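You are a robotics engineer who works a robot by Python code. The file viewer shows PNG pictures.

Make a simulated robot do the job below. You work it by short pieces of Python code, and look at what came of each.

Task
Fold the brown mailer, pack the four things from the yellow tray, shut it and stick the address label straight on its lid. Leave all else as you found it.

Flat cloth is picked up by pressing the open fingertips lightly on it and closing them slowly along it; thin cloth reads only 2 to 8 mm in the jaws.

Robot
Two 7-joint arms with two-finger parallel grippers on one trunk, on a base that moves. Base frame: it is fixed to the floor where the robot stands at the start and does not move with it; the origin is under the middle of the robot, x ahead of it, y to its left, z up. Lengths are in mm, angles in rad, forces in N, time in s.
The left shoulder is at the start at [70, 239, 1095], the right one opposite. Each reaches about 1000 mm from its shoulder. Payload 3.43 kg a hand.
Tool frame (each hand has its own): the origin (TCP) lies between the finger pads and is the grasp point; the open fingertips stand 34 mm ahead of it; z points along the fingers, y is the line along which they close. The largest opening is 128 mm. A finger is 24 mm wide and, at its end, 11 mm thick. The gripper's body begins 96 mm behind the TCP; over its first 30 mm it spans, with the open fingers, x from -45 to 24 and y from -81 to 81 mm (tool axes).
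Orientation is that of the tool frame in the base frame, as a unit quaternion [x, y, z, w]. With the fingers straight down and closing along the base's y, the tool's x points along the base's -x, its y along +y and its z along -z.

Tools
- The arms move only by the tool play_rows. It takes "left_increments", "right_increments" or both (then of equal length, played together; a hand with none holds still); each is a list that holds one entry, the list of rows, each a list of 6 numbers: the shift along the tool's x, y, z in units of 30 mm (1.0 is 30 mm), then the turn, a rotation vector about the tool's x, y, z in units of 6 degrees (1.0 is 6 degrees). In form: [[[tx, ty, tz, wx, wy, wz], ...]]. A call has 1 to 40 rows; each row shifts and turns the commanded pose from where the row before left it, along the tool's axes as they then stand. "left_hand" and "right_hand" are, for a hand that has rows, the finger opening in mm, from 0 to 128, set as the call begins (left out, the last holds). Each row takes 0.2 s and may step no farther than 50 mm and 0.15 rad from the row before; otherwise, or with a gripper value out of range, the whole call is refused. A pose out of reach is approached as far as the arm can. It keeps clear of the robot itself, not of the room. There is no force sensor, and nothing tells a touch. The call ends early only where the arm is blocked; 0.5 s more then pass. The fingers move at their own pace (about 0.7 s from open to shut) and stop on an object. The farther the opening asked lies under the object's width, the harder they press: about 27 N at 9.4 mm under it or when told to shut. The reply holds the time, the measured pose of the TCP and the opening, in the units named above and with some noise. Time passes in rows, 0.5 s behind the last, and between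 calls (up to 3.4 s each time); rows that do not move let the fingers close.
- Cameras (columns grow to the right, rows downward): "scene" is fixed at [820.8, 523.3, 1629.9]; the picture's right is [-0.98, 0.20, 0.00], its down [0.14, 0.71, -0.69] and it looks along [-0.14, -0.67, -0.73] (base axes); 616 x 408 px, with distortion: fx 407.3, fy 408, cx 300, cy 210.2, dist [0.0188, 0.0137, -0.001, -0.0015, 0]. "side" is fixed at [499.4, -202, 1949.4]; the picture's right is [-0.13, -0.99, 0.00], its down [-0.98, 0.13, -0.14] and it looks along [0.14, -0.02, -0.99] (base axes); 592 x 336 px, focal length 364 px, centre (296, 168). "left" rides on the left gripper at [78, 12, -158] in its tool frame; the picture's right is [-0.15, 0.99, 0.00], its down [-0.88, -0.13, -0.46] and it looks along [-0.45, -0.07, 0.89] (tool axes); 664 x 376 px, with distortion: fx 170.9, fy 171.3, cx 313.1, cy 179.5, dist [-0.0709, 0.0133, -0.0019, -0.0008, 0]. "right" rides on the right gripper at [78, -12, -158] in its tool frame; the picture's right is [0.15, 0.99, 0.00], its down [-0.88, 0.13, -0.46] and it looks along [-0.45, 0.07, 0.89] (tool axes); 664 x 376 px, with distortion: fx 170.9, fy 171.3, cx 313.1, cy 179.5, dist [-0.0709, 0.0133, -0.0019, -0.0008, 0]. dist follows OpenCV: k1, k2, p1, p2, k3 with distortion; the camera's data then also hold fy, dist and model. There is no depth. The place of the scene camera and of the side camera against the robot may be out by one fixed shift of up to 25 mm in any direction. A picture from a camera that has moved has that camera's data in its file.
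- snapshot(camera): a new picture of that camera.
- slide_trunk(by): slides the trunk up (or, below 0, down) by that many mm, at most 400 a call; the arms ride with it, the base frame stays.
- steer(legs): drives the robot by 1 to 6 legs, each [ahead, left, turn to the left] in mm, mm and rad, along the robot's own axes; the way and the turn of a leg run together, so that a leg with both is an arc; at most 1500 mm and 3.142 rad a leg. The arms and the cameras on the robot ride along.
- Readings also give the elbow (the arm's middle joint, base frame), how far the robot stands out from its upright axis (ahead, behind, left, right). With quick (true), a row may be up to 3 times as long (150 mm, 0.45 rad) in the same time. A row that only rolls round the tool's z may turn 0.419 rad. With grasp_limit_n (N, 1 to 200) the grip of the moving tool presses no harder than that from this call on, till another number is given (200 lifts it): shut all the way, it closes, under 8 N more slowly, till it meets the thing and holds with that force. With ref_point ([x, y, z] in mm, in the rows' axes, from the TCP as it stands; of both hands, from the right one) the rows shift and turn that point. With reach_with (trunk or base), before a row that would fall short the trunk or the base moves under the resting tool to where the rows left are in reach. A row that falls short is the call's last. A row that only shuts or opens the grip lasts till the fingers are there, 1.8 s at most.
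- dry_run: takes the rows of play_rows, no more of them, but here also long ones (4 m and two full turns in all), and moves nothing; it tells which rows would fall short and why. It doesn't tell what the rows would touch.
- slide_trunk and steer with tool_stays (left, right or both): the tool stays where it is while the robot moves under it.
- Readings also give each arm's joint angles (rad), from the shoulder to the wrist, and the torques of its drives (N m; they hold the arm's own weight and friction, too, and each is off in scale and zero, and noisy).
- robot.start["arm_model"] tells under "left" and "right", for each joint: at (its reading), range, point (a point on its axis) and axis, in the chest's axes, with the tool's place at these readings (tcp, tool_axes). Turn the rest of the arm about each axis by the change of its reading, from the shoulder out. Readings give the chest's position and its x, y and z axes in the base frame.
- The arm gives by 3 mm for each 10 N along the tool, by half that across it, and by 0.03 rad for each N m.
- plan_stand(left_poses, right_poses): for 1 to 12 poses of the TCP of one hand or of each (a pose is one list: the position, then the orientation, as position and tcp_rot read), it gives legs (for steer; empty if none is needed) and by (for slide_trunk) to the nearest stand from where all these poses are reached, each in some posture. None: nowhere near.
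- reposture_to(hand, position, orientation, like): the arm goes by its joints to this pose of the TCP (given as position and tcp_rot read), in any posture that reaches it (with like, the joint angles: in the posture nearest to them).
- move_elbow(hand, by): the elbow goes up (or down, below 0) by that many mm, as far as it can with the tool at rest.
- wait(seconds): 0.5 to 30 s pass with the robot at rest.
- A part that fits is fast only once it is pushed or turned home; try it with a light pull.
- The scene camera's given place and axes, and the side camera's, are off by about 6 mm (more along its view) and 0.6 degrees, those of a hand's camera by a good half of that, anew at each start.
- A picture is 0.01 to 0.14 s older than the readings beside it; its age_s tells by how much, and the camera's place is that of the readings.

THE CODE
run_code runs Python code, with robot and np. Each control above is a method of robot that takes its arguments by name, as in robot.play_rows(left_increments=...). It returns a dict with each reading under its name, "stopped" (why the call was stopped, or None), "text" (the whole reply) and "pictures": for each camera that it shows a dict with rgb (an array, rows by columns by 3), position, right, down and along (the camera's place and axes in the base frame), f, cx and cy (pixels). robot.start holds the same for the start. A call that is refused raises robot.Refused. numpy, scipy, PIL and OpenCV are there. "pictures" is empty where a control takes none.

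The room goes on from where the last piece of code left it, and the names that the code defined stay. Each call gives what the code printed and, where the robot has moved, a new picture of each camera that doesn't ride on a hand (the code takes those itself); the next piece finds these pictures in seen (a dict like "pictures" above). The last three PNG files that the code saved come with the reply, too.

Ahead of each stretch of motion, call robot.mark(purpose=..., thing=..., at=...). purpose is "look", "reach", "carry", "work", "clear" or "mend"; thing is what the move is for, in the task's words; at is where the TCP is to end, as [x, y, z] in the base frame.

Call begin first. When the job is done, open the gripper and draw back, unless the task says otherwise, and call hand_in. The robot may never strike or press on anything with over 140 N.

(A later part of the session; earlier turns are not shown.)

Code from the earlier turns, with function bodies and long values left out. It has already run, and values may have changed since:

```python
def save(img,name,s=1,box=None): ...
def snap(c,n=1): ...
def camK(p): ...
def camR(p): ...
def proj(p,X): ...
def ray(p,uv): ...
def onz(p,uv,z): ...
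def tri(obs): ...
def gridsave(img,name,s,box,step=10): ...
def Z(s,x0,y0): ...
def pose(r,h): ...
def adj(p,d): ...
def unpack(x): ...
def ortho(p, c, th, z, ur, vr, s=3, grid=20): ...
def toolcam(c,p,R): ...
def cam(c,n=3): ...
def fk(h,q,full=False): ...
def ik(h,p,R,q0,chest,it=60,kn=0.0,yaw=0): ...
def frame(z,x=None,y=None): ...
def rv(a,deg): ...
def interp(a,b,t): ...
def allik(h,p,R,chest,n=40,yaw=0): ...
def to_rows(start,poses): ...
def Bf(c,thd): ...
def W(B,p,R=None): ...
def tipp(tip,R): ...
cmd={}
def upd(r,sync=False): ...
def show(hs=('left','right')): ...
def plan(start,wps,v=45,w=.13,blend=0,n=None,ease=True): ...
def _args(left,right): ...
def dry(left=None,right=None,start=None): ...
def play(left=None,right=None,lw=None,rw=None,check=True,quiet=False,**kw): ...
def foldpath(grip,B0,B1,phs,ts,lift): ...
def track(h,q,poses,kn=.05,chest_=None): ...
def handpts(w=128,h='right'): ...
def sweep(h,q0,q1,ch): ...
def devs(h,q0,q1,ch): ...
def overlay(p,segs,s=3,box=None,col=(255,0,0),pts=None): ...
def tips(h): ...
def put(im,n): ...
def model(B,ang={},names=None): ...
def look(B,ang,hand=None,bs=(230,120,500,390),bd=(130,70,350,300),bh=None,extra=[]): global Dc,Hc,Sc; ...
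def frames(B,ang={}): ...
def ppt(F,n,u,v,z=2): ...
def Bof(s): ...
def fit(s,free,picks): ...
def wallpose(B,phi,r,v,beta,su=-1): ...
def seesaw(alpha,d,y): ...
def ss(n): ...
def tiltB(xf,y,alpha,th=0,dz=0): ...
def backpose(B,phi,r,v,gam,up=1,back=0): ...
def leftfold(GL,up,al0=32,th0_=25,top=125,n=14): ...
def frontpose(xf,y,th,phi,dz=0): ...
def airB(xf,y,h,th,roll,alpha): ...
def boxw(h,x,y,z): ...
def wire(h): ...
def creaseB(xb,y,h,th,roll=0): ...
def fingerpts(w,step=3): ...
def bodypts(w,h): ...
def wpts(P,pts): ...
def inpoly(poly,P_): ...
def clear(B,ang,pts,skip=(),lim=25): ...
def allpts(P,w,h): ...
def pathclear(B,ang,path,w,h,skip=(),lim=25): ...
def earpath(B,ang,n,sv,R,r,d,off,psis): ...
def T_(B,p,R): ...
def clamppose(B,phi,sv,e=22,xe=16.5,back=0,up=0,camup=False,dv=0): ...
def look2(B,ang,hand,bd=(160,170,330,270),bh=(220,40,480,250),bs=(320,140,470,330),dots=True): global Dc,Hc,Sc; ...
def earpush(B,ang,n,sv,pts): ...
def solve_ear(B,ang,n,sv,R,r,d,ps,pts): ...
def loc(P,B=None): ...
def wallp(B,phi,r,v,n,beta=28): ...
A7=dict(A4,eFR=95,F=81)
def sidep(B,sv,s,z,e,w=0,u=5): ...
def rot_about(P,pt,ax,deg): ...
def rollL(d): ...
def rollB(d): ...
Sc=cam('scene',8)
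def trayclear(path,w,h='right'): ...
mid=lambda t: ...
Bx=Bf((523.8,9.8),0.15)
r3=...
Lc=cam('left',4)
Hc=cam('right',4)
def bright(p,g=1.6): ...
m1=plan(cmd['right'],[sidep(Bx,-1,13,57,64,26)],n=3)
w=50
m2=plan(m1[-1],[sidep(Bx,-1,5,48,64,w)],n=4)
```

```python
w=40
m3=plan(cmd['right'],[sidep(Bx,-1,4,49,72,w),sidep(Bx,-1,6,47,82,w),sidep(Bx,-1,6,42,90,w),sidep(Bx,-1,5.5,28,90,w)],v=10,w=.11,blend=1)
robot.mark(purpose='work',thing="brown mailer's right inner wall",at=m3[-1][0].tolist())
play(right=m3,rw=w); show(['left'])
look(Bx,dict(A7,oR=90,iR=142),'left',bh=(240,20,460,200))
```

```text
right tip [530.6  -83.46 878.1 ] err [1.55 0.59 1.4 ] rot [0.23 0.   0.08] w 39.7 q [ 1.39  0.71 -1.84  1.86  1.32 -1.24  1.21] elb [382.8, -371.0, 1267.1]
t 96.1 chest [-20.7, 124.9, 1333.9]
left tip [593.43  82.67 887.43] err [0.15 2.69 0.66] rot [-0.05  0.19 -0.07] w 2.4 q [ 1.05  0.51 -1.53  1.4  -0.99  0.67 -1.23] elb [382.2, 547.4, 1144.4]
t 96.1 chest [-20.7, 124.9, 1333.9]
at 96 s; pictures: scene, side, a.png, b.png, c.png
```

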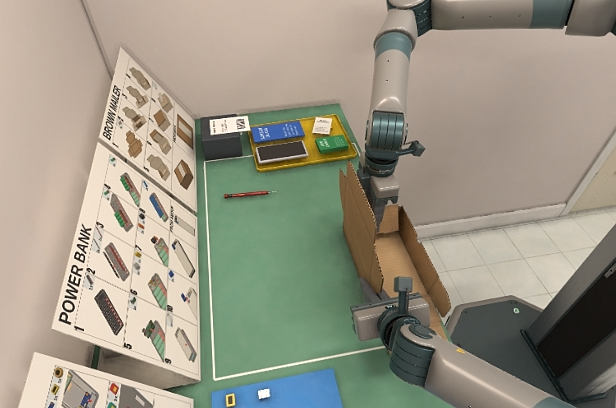

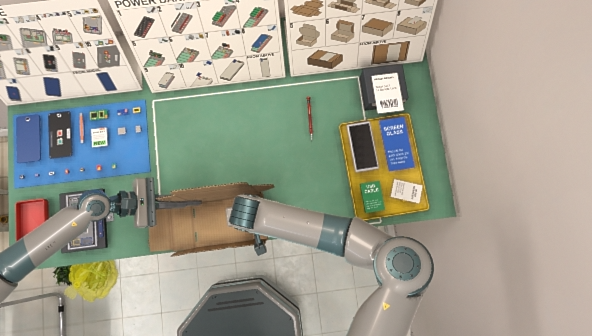

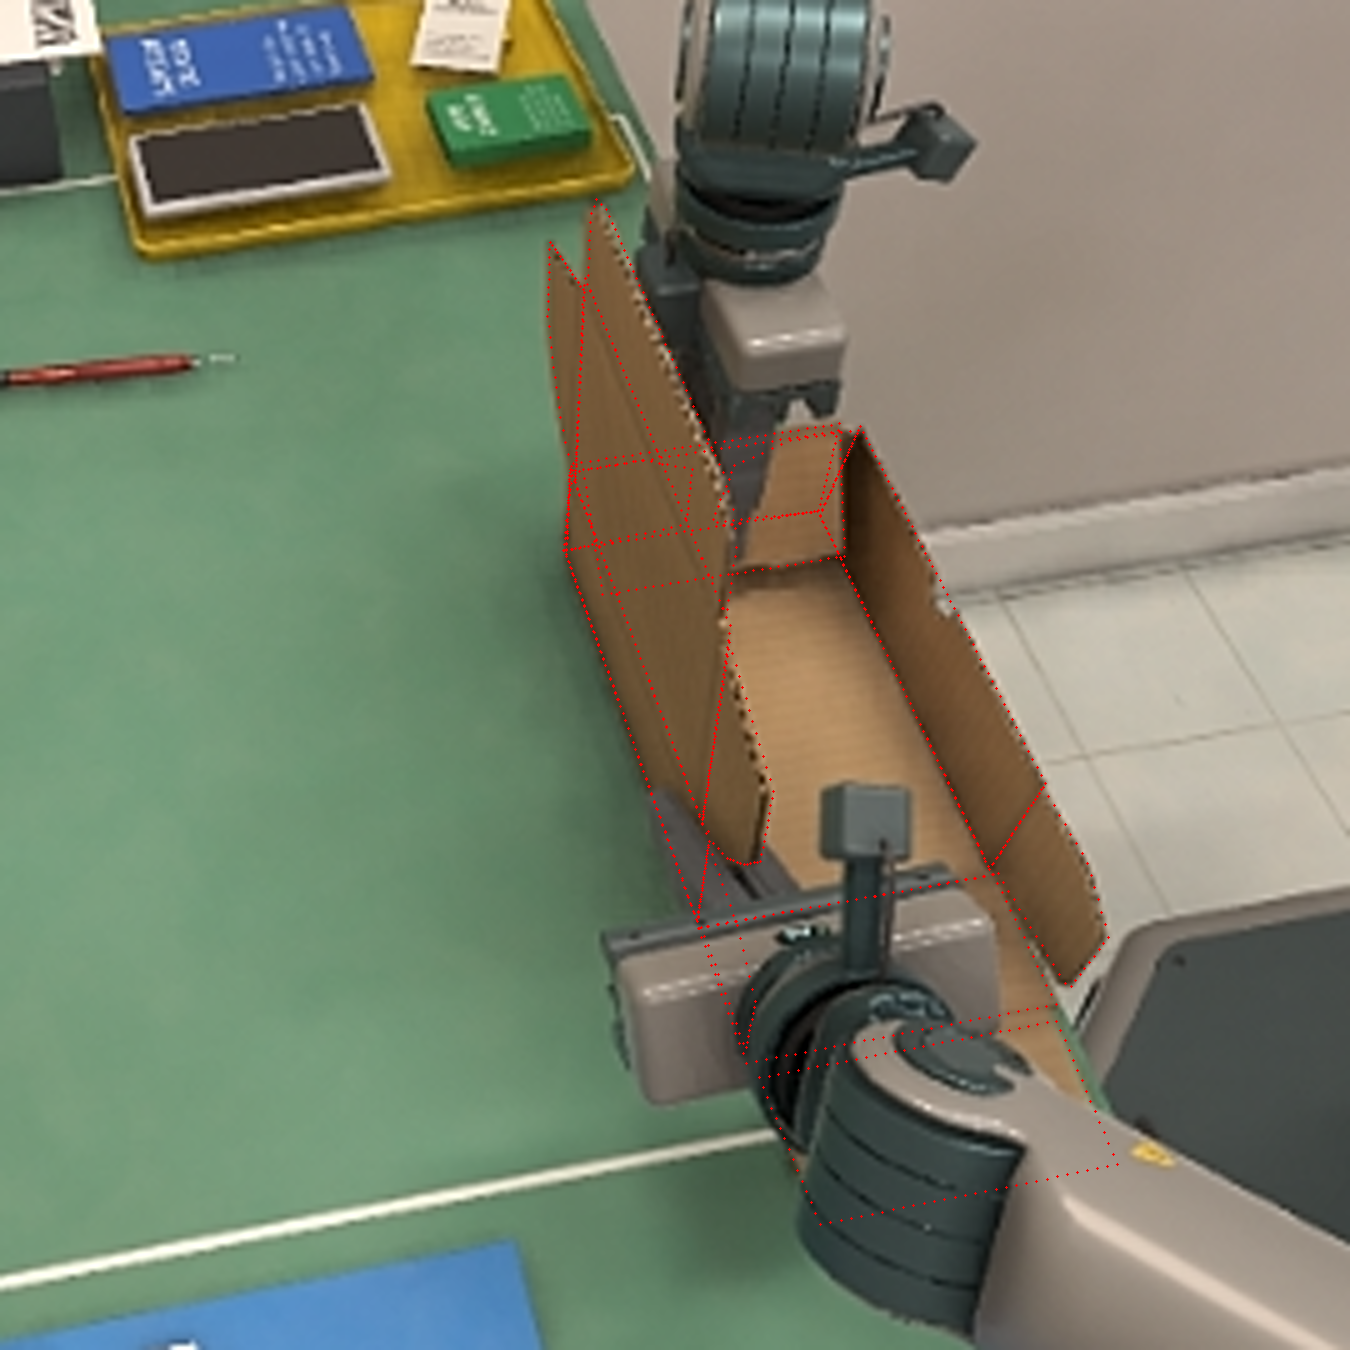

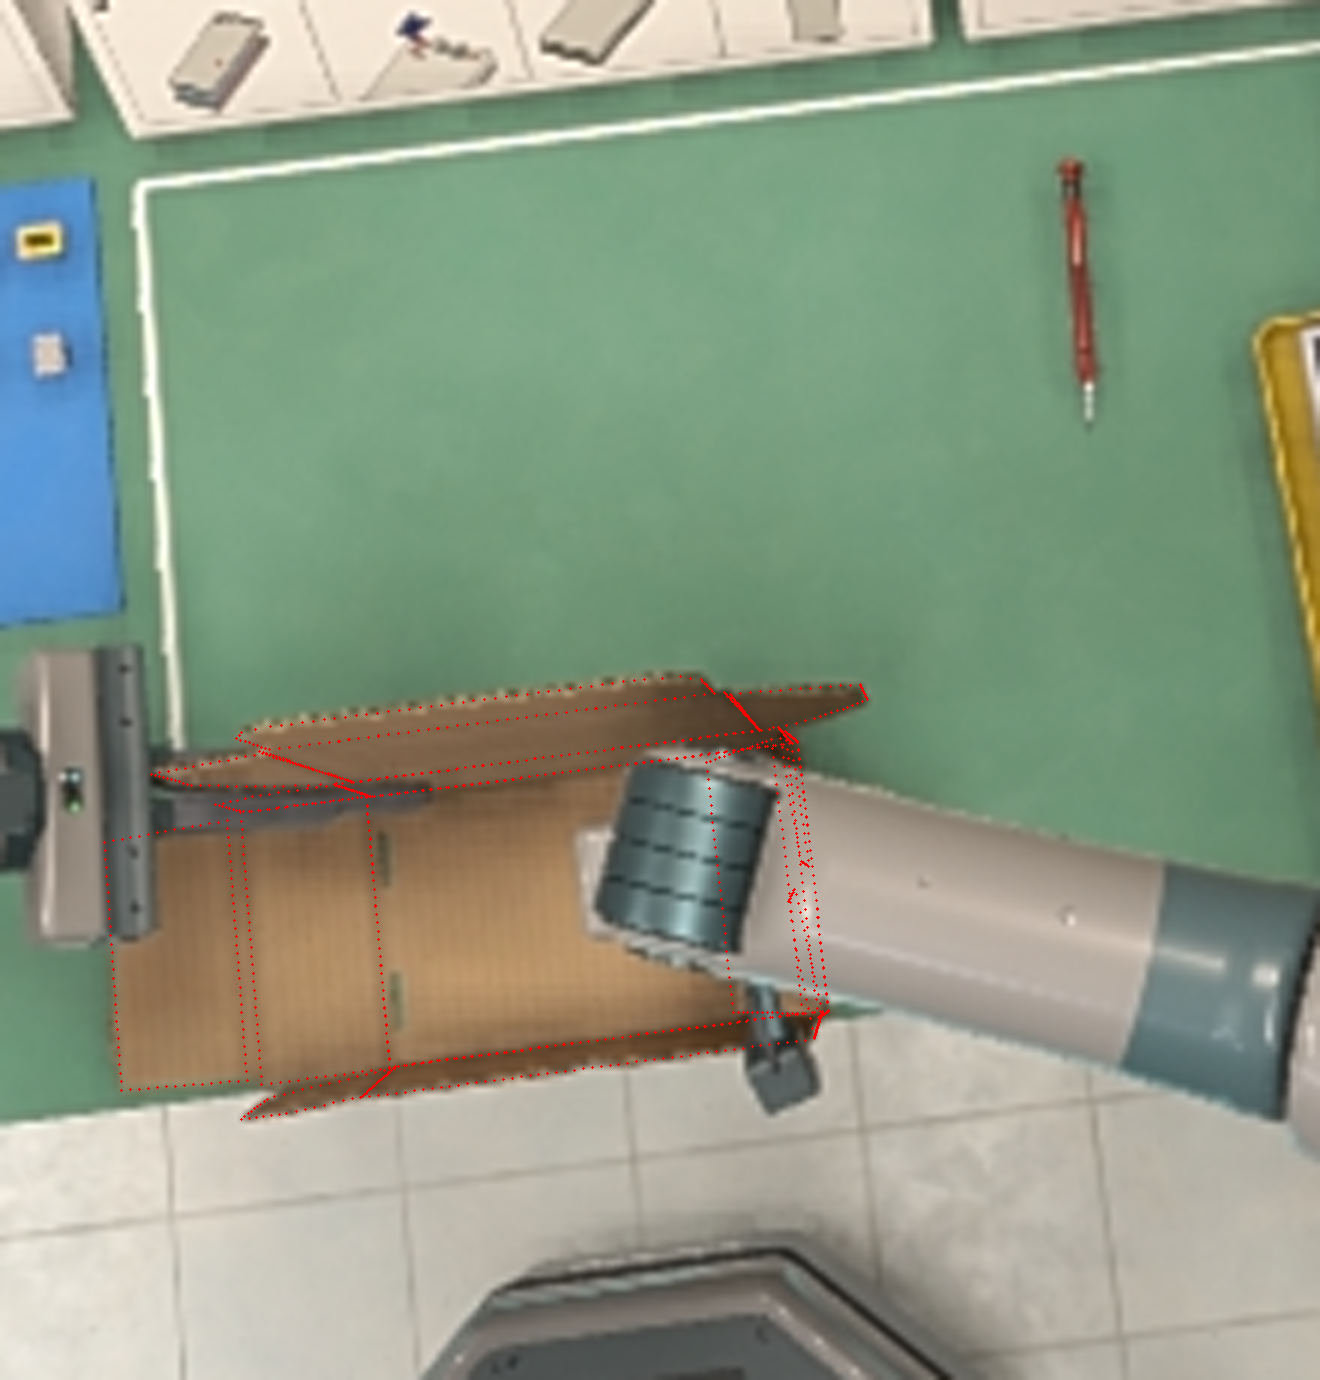

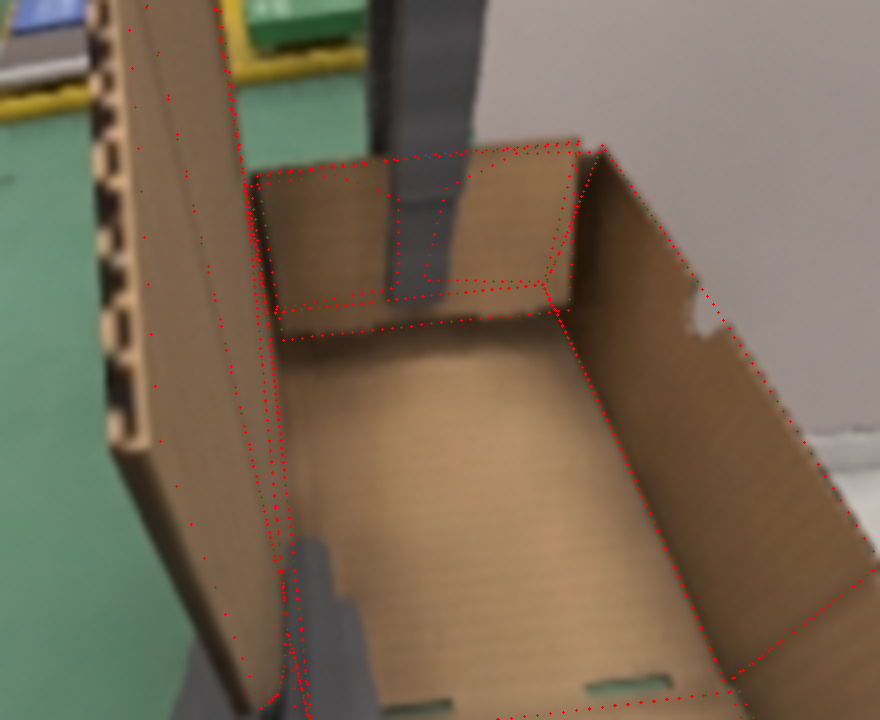

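```python
Hc=cam('right',4); put(overlay(bright(Hc,1.3),[],6,(220,40,440,240)),'c')
```

```text
at 96 s; pictures: c.png
```

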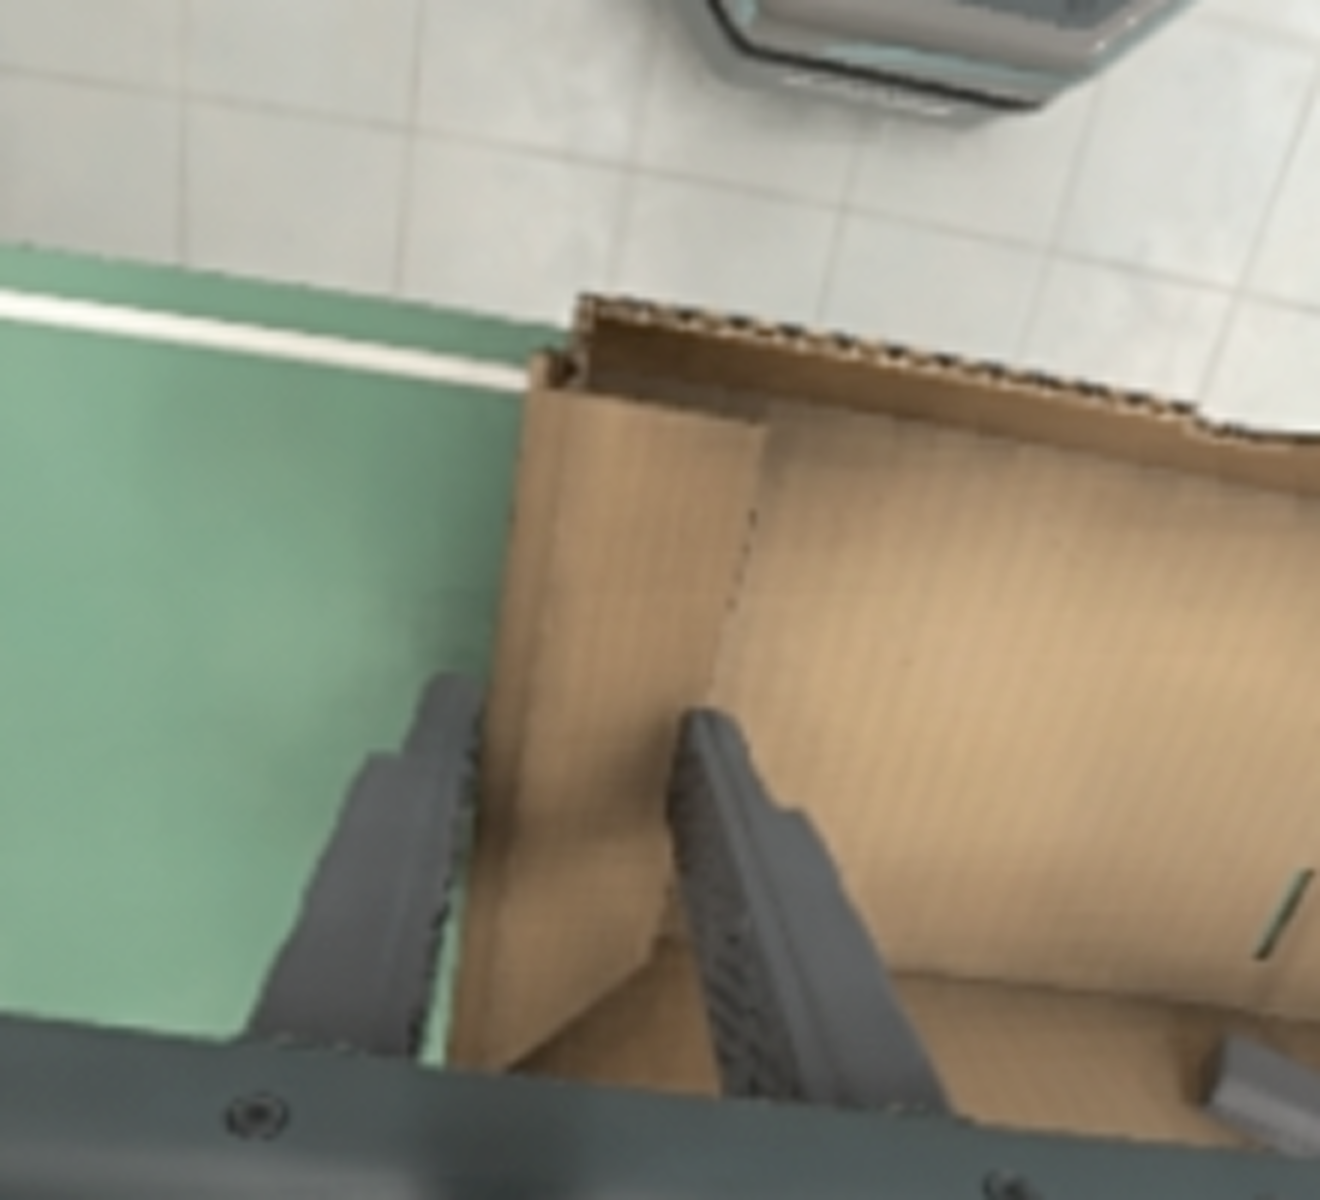

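```python
Pq=sidep(Bx,-1,-3.5,22,90,0)
m4=plan(cmd['right'],[Pq],n=3,ease=False)+[Pq]*3
robot.mark(purpose='work',thing="brown mailer's right inner wall",at=Pq[0].tolist())
r=play(right=m4,rw=0,grasp_limit_n=14); show(['left']); print(r['text'][:600])
Sc=cam('scene',4); Lc=cam('left',4); Hc=cam('right',4); A8=dict(A7,oR=90,iR=180,eFR=90,eBR=90)
put(overlay(bright(Lc,1.3),[],10,(280,30,420,140)),'a'); put(overlay(bright(Sc,1.3),[],12,(350,185,430,265)),'b'); put(overlay(bright(Hc,1.3),[],6,(220,40,440,240)),'c')
```

```text
right tip [528.93 -93.8  871.4 ] err [-0.07  1.19  0.7 ] rot [0.34 0.12 0.19] w 17.8 q [ 1.38  0.73 -1.84  1.85  1.31 -1.23  1.18] elb [375.6, -375.6, 1261.6]
t 97.9 chest [-20.5, 124.7, 1333.9]
left tip [592.22  79.44 887.59] err [-1.05 -0.51  0.76] rot [-0.16  0.3  -0.03] w 2.4 q [ 1.05  0.51 -1.53  1.4  -0.99  0.67 -1.23] elb [383.9, 545.2, 1143.8]
t 97.9 chest [-20.5, 124.7, 1333.9]
time_s: 97.9
left_position: [593.3, 108.0, 906.0]
left_tcp_rot: [0.63, -0.611, 0.32, 0.356]
left_width: 2.4
left_joint angles: [1.054, 0.511, -1.532, 1.395, -0.986, 0.668, -1.227]
left_joint torques: [25.01, 4.97, 7.93, 3.19, -0.25, -0.84, -0.39]
left_elbow: [383.9, 545.2, 1143.8]
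right_position: [529.0, -94.0, 905.4]
right_tcp_rot: [-0.003, 1.0, 0.003, -0.001]
right_width: 17.8
right_joint angles: [1.381, 0.726, -1.84, 1.848, 1.312, -1.232, 1.18]
right_joint torques: [21.45, 4.76, 5.5, 0.66, 0.14, -1.43, -0.11]
right_elbow: [375.6, -375.6, 1261.6]
right joints allow a turn about the tool's z
at 98 s; pictures: scene, side, a.png, b.png, c.png
```

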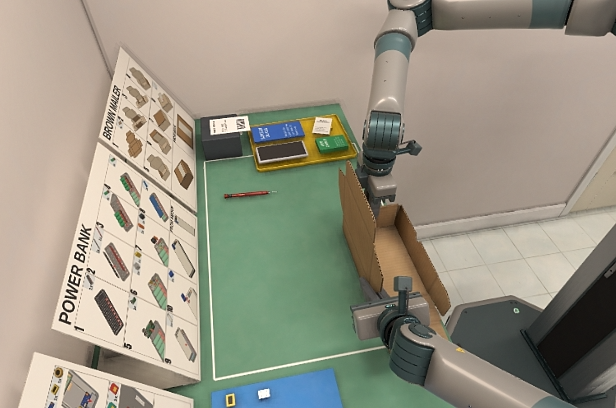

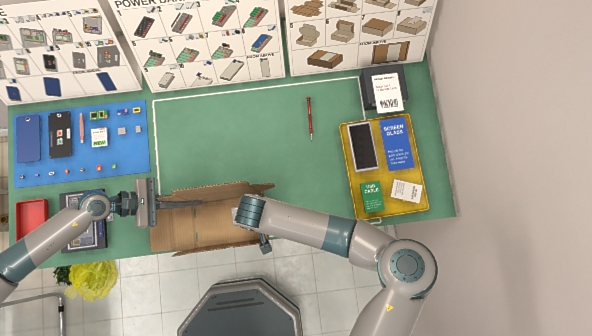

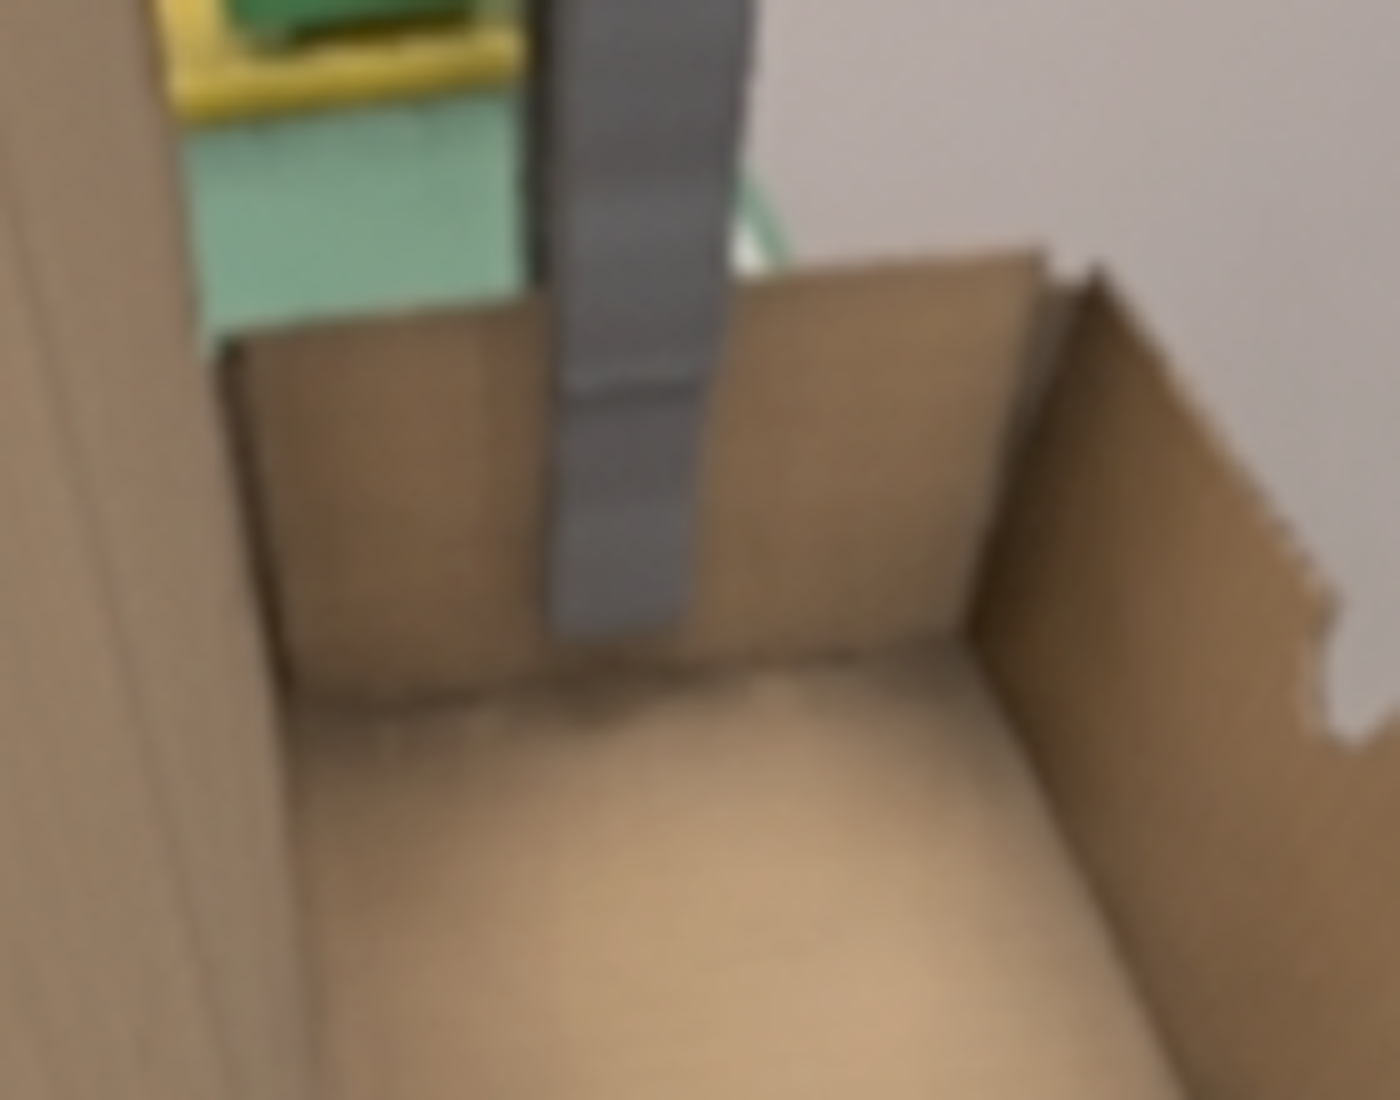

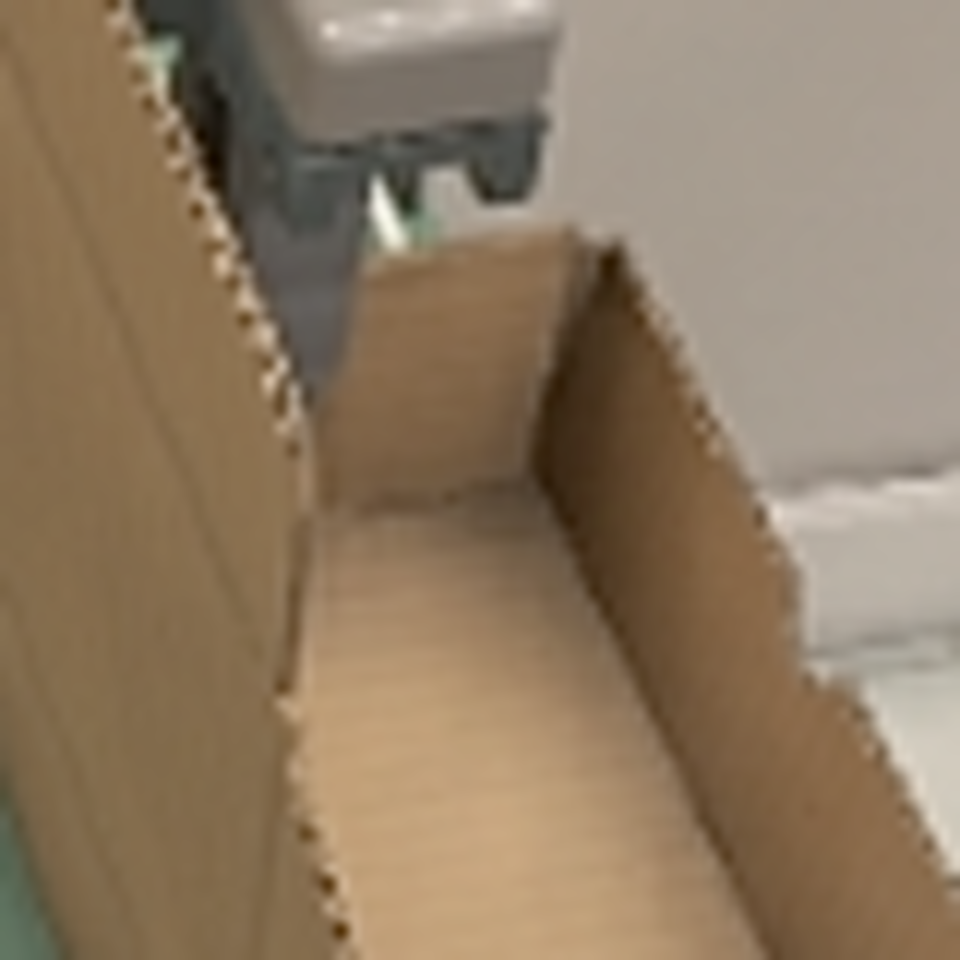

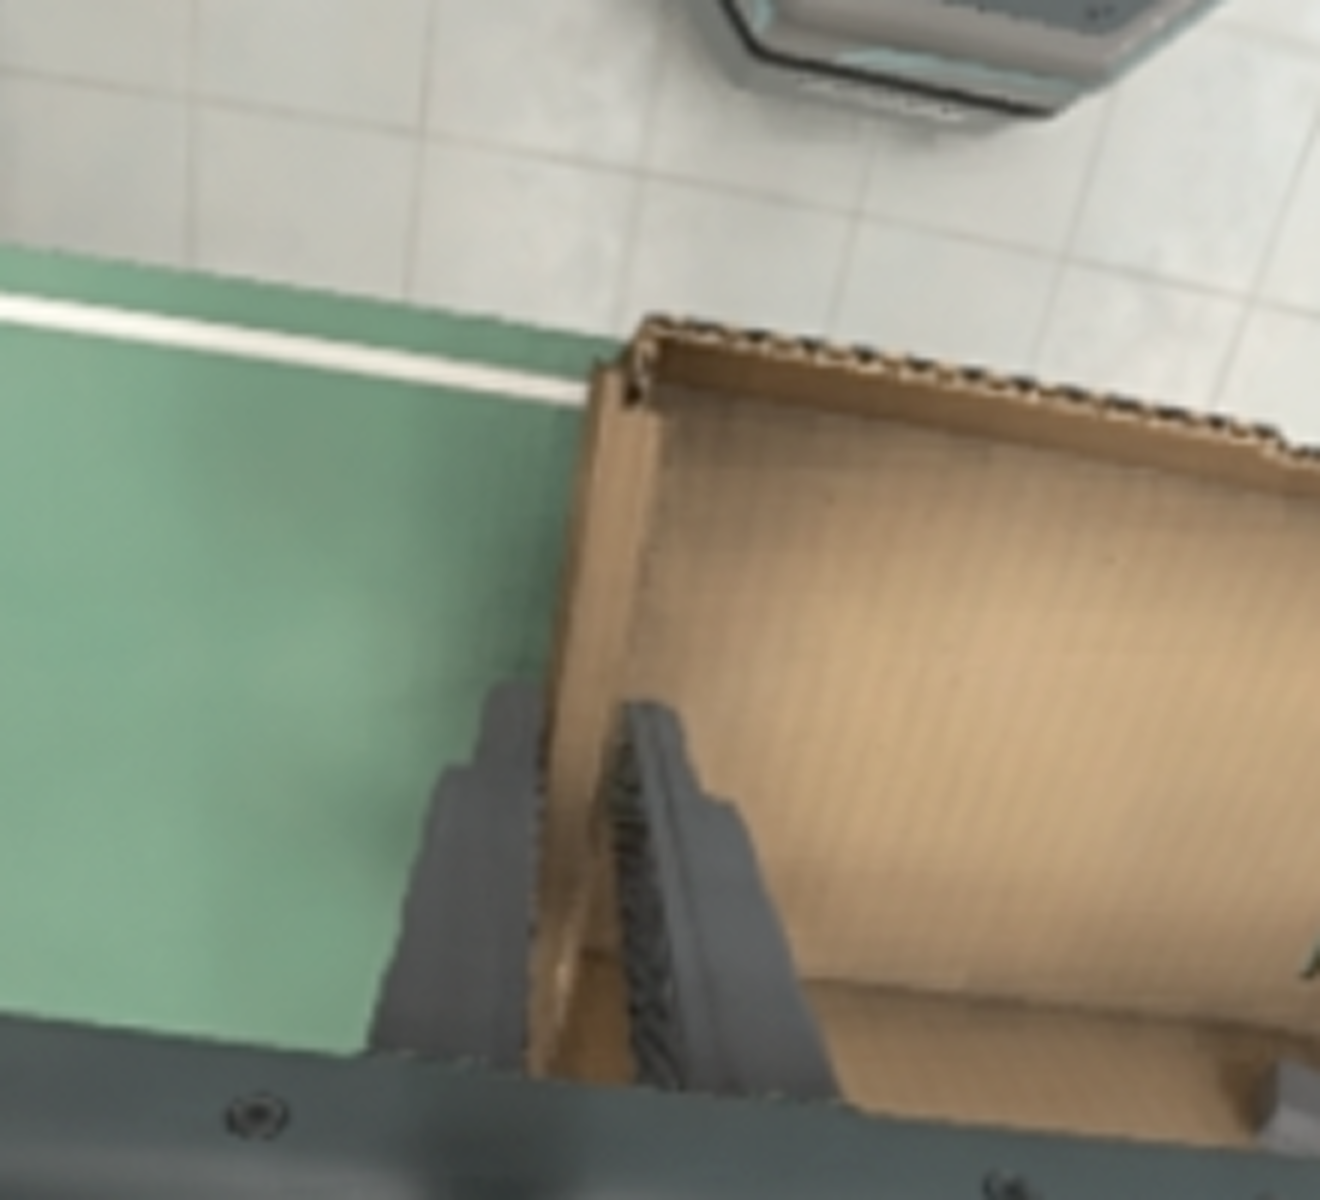

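```python
Pq2=sidep(Bx,-1,-4,24.5,90,0)
robot.mark(purpose='work',thing="brown mailer's right inner wall",at=Pq2[0].tolist())
r=play(right=[Pq2]*3,rw=0,grasp_limit_n=200); show(['left'])
def close3():
    global Sc,Lc,Hc
    Sc=cam('scene',4); Lc=cam('left',4); Hc=cam('right',4)
    put(overlay(bright(Lc,1.3),[],10,(280,30,420,140)),'a'); put(overlay(bright(Sc,1.3),[],12,(350,185,430,265)),'b'); put(overlay(bright(Hc,1.3),[],6,(220,40,440,240)),'c')
close3()
```

```text
right tip [528.8  -94.47 872.1 ] err [-0.27  0.49 -1.1 ] rot [-0.46 -0.   -0.04] w 8.5 q [ 1.38  0.72 -1.84  1.85  1.31 -1.24  1.19] elb [377.6, -376.5, 1262.1]
t 98.9 chest [-20.3, 124.9, 1333.9]
left tip [592.67  82.2  888.81] err [-0.65  2.39  1.76] rot [-0.59  0.23  0.02] w 2.4 q [ 1.05  0.52 -1.52  1.39 -0.98  0.68 -1.24] elb [382.7, 548.0, 1145.0]
t 98.9 chest [-20.3, 124.9, 1333.9]
at 99 s; pictures: scene, side, a.png, b.png, c.png
```

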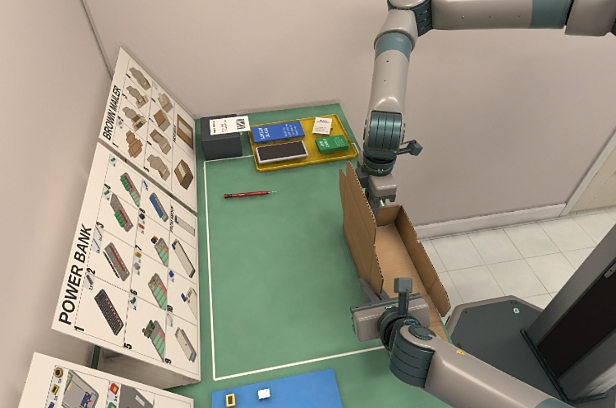

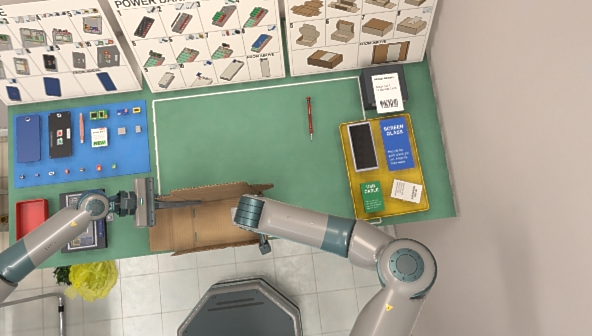

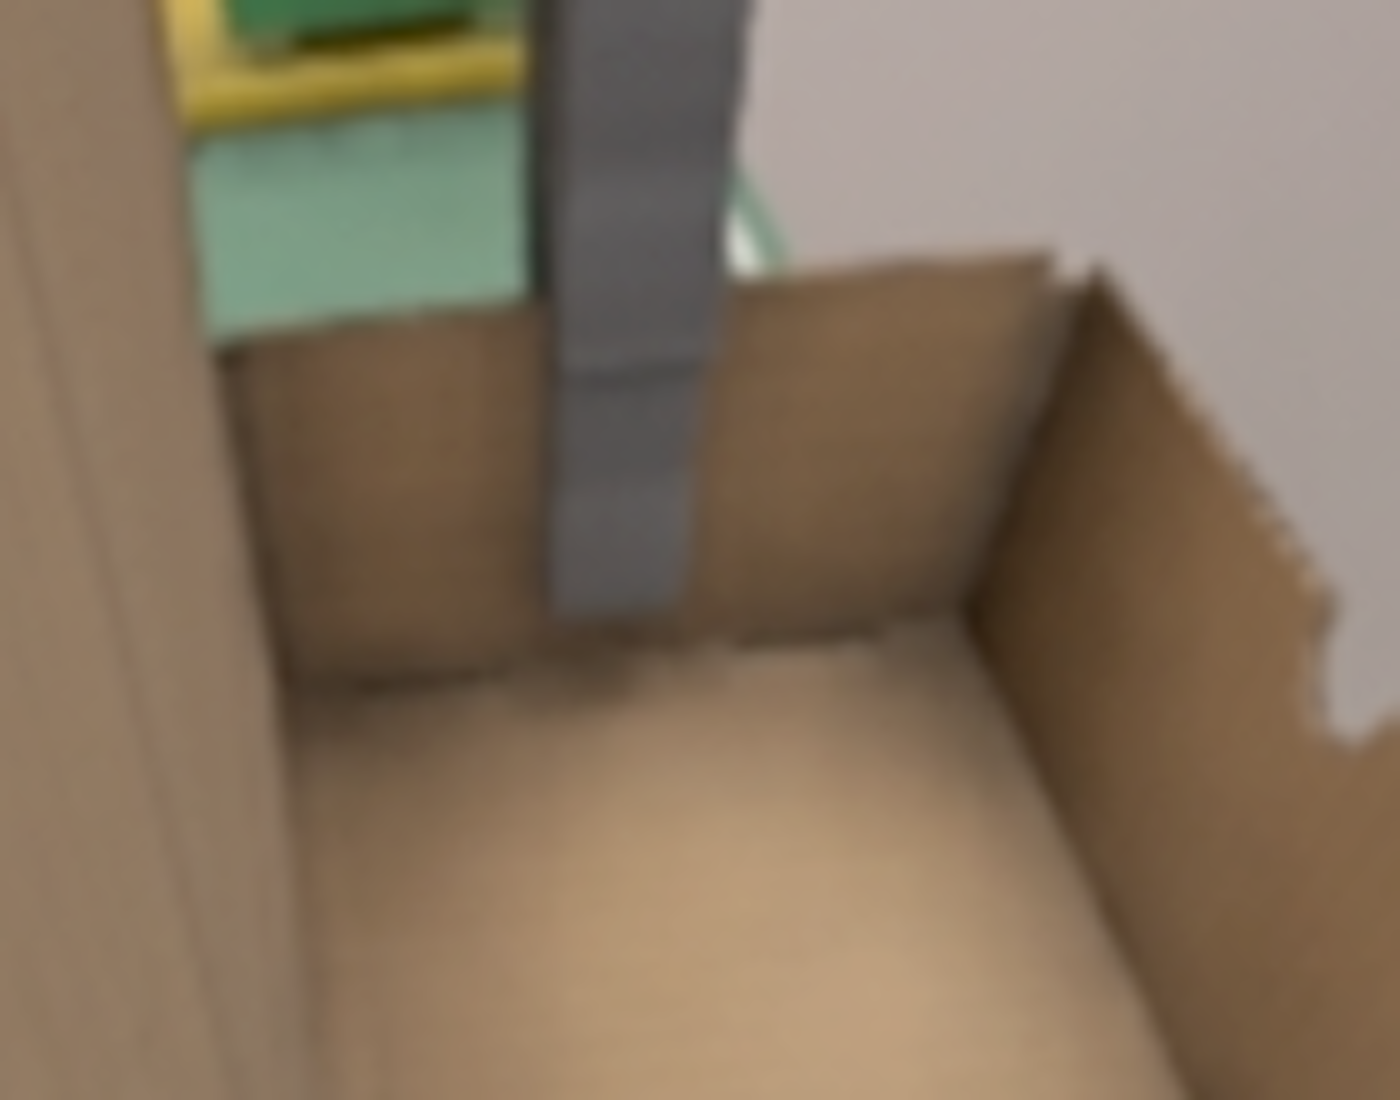

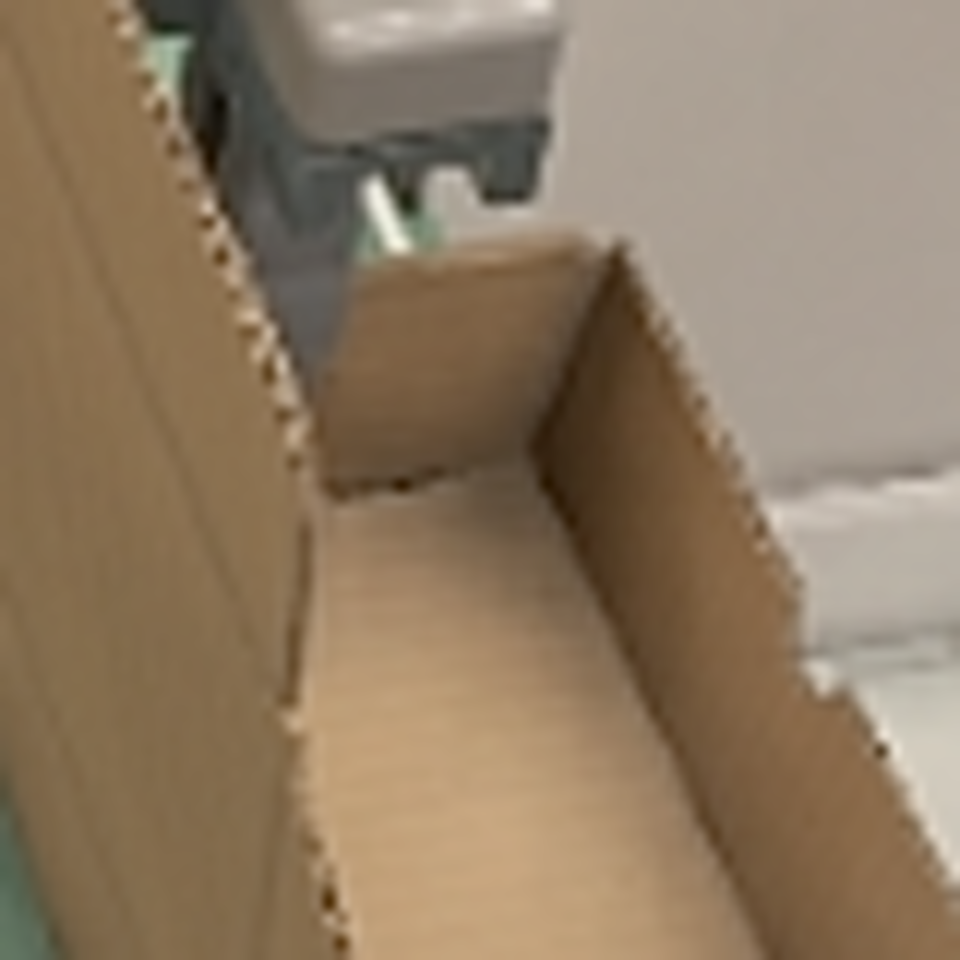

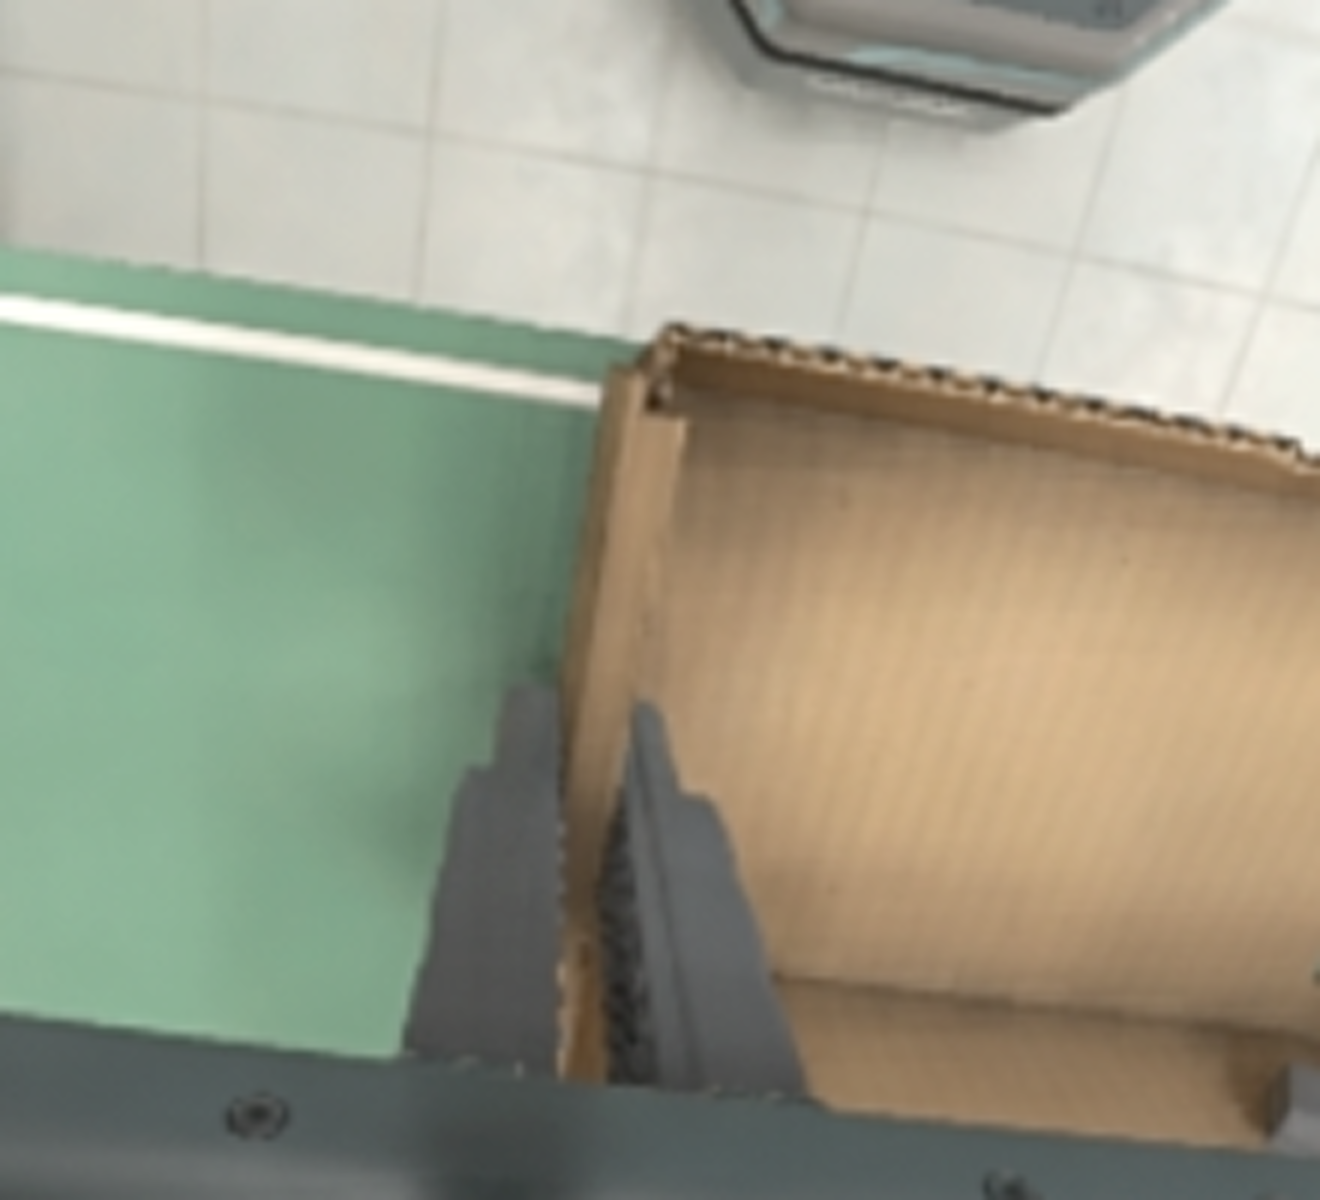

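```python
Pq3=sidep(Bx,-1,-4,9,90,0)
robot.mark(purpose='work',thing="brown mailer's right wall tabs",at=Pq3[0].tolist())
r=play(right=plan(cmd['right'],[Pq3],n=4)); show(['left']); print([k for k in r if k not in('pictures','text')]); print(r['text'][-500:])
close3()
```

```text
right tip [529.4 -93.9 869.8] err [ 0.33  0.79 12.1 ] rot [-0.   -0.    0.08] w 8.4 q [ 1.37  0.72 -1.84  1.84  1.31 -1.23  1.18] elb [377.0, -373.3, 1260.3]
t 99.9 chest [-24.4, 125.5, 1335.0]
left tip [592.    81.07 887.33] err [-1.45  1.09  0.56] rot [-0.04 -0.1   0.08] w 2.4 q [ 1.06  0.51 -1.53  1.39 -0.99  0.67 -1.23] elb [380.5, 546.4, 1144.9]
t 99.9 chest [-24.4, 125.5, 1335.0]
['stopped', 'time_s', 'left_position', 'left_tcp_rot', 'left_width', 'left_joint angles', 'left_joint torques', 'left_elbow', 'right_position', 'right_tcp_rot', 'right_width', 'right_joint angles', 'right_joint torques', 'right_elbow', "right joints allow a turn about the tool's z of", 'trunk travel left (down, up)', 'robot x, y, heading', 'stands out', 'chest position', 'chest axes']
ht_width: 8.4
right_joint angles: [1.374, 0.721, -1.836, 1.836, 1.309, -1.234, 1.175]
right_joint torques: [11.28, -0.06, 1.54, -0.6, -0.53, 1.13, 0.08]
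right_elbow: [377.0, -373.3, 1260.3]
right joints allow a turn about the tool's z of: [1.92, -4.189]
trunk travel left (down, up): [-815.0, 125.0]
robot x, y, heading: [-28.4, 125.9, 0.004]
stands out: [690.0, 299.0, 496.0, 577.0]
chest position: [-24.4, 125.5, 1335.0]
chest axes: [[1.0, -0.0003, -0.0021], [0.0003, 1.0, 0.0], [0.0021, 0.0, 1.0]]
at 100 s; pictures: scene, side, a.png, b.png, c.png
```

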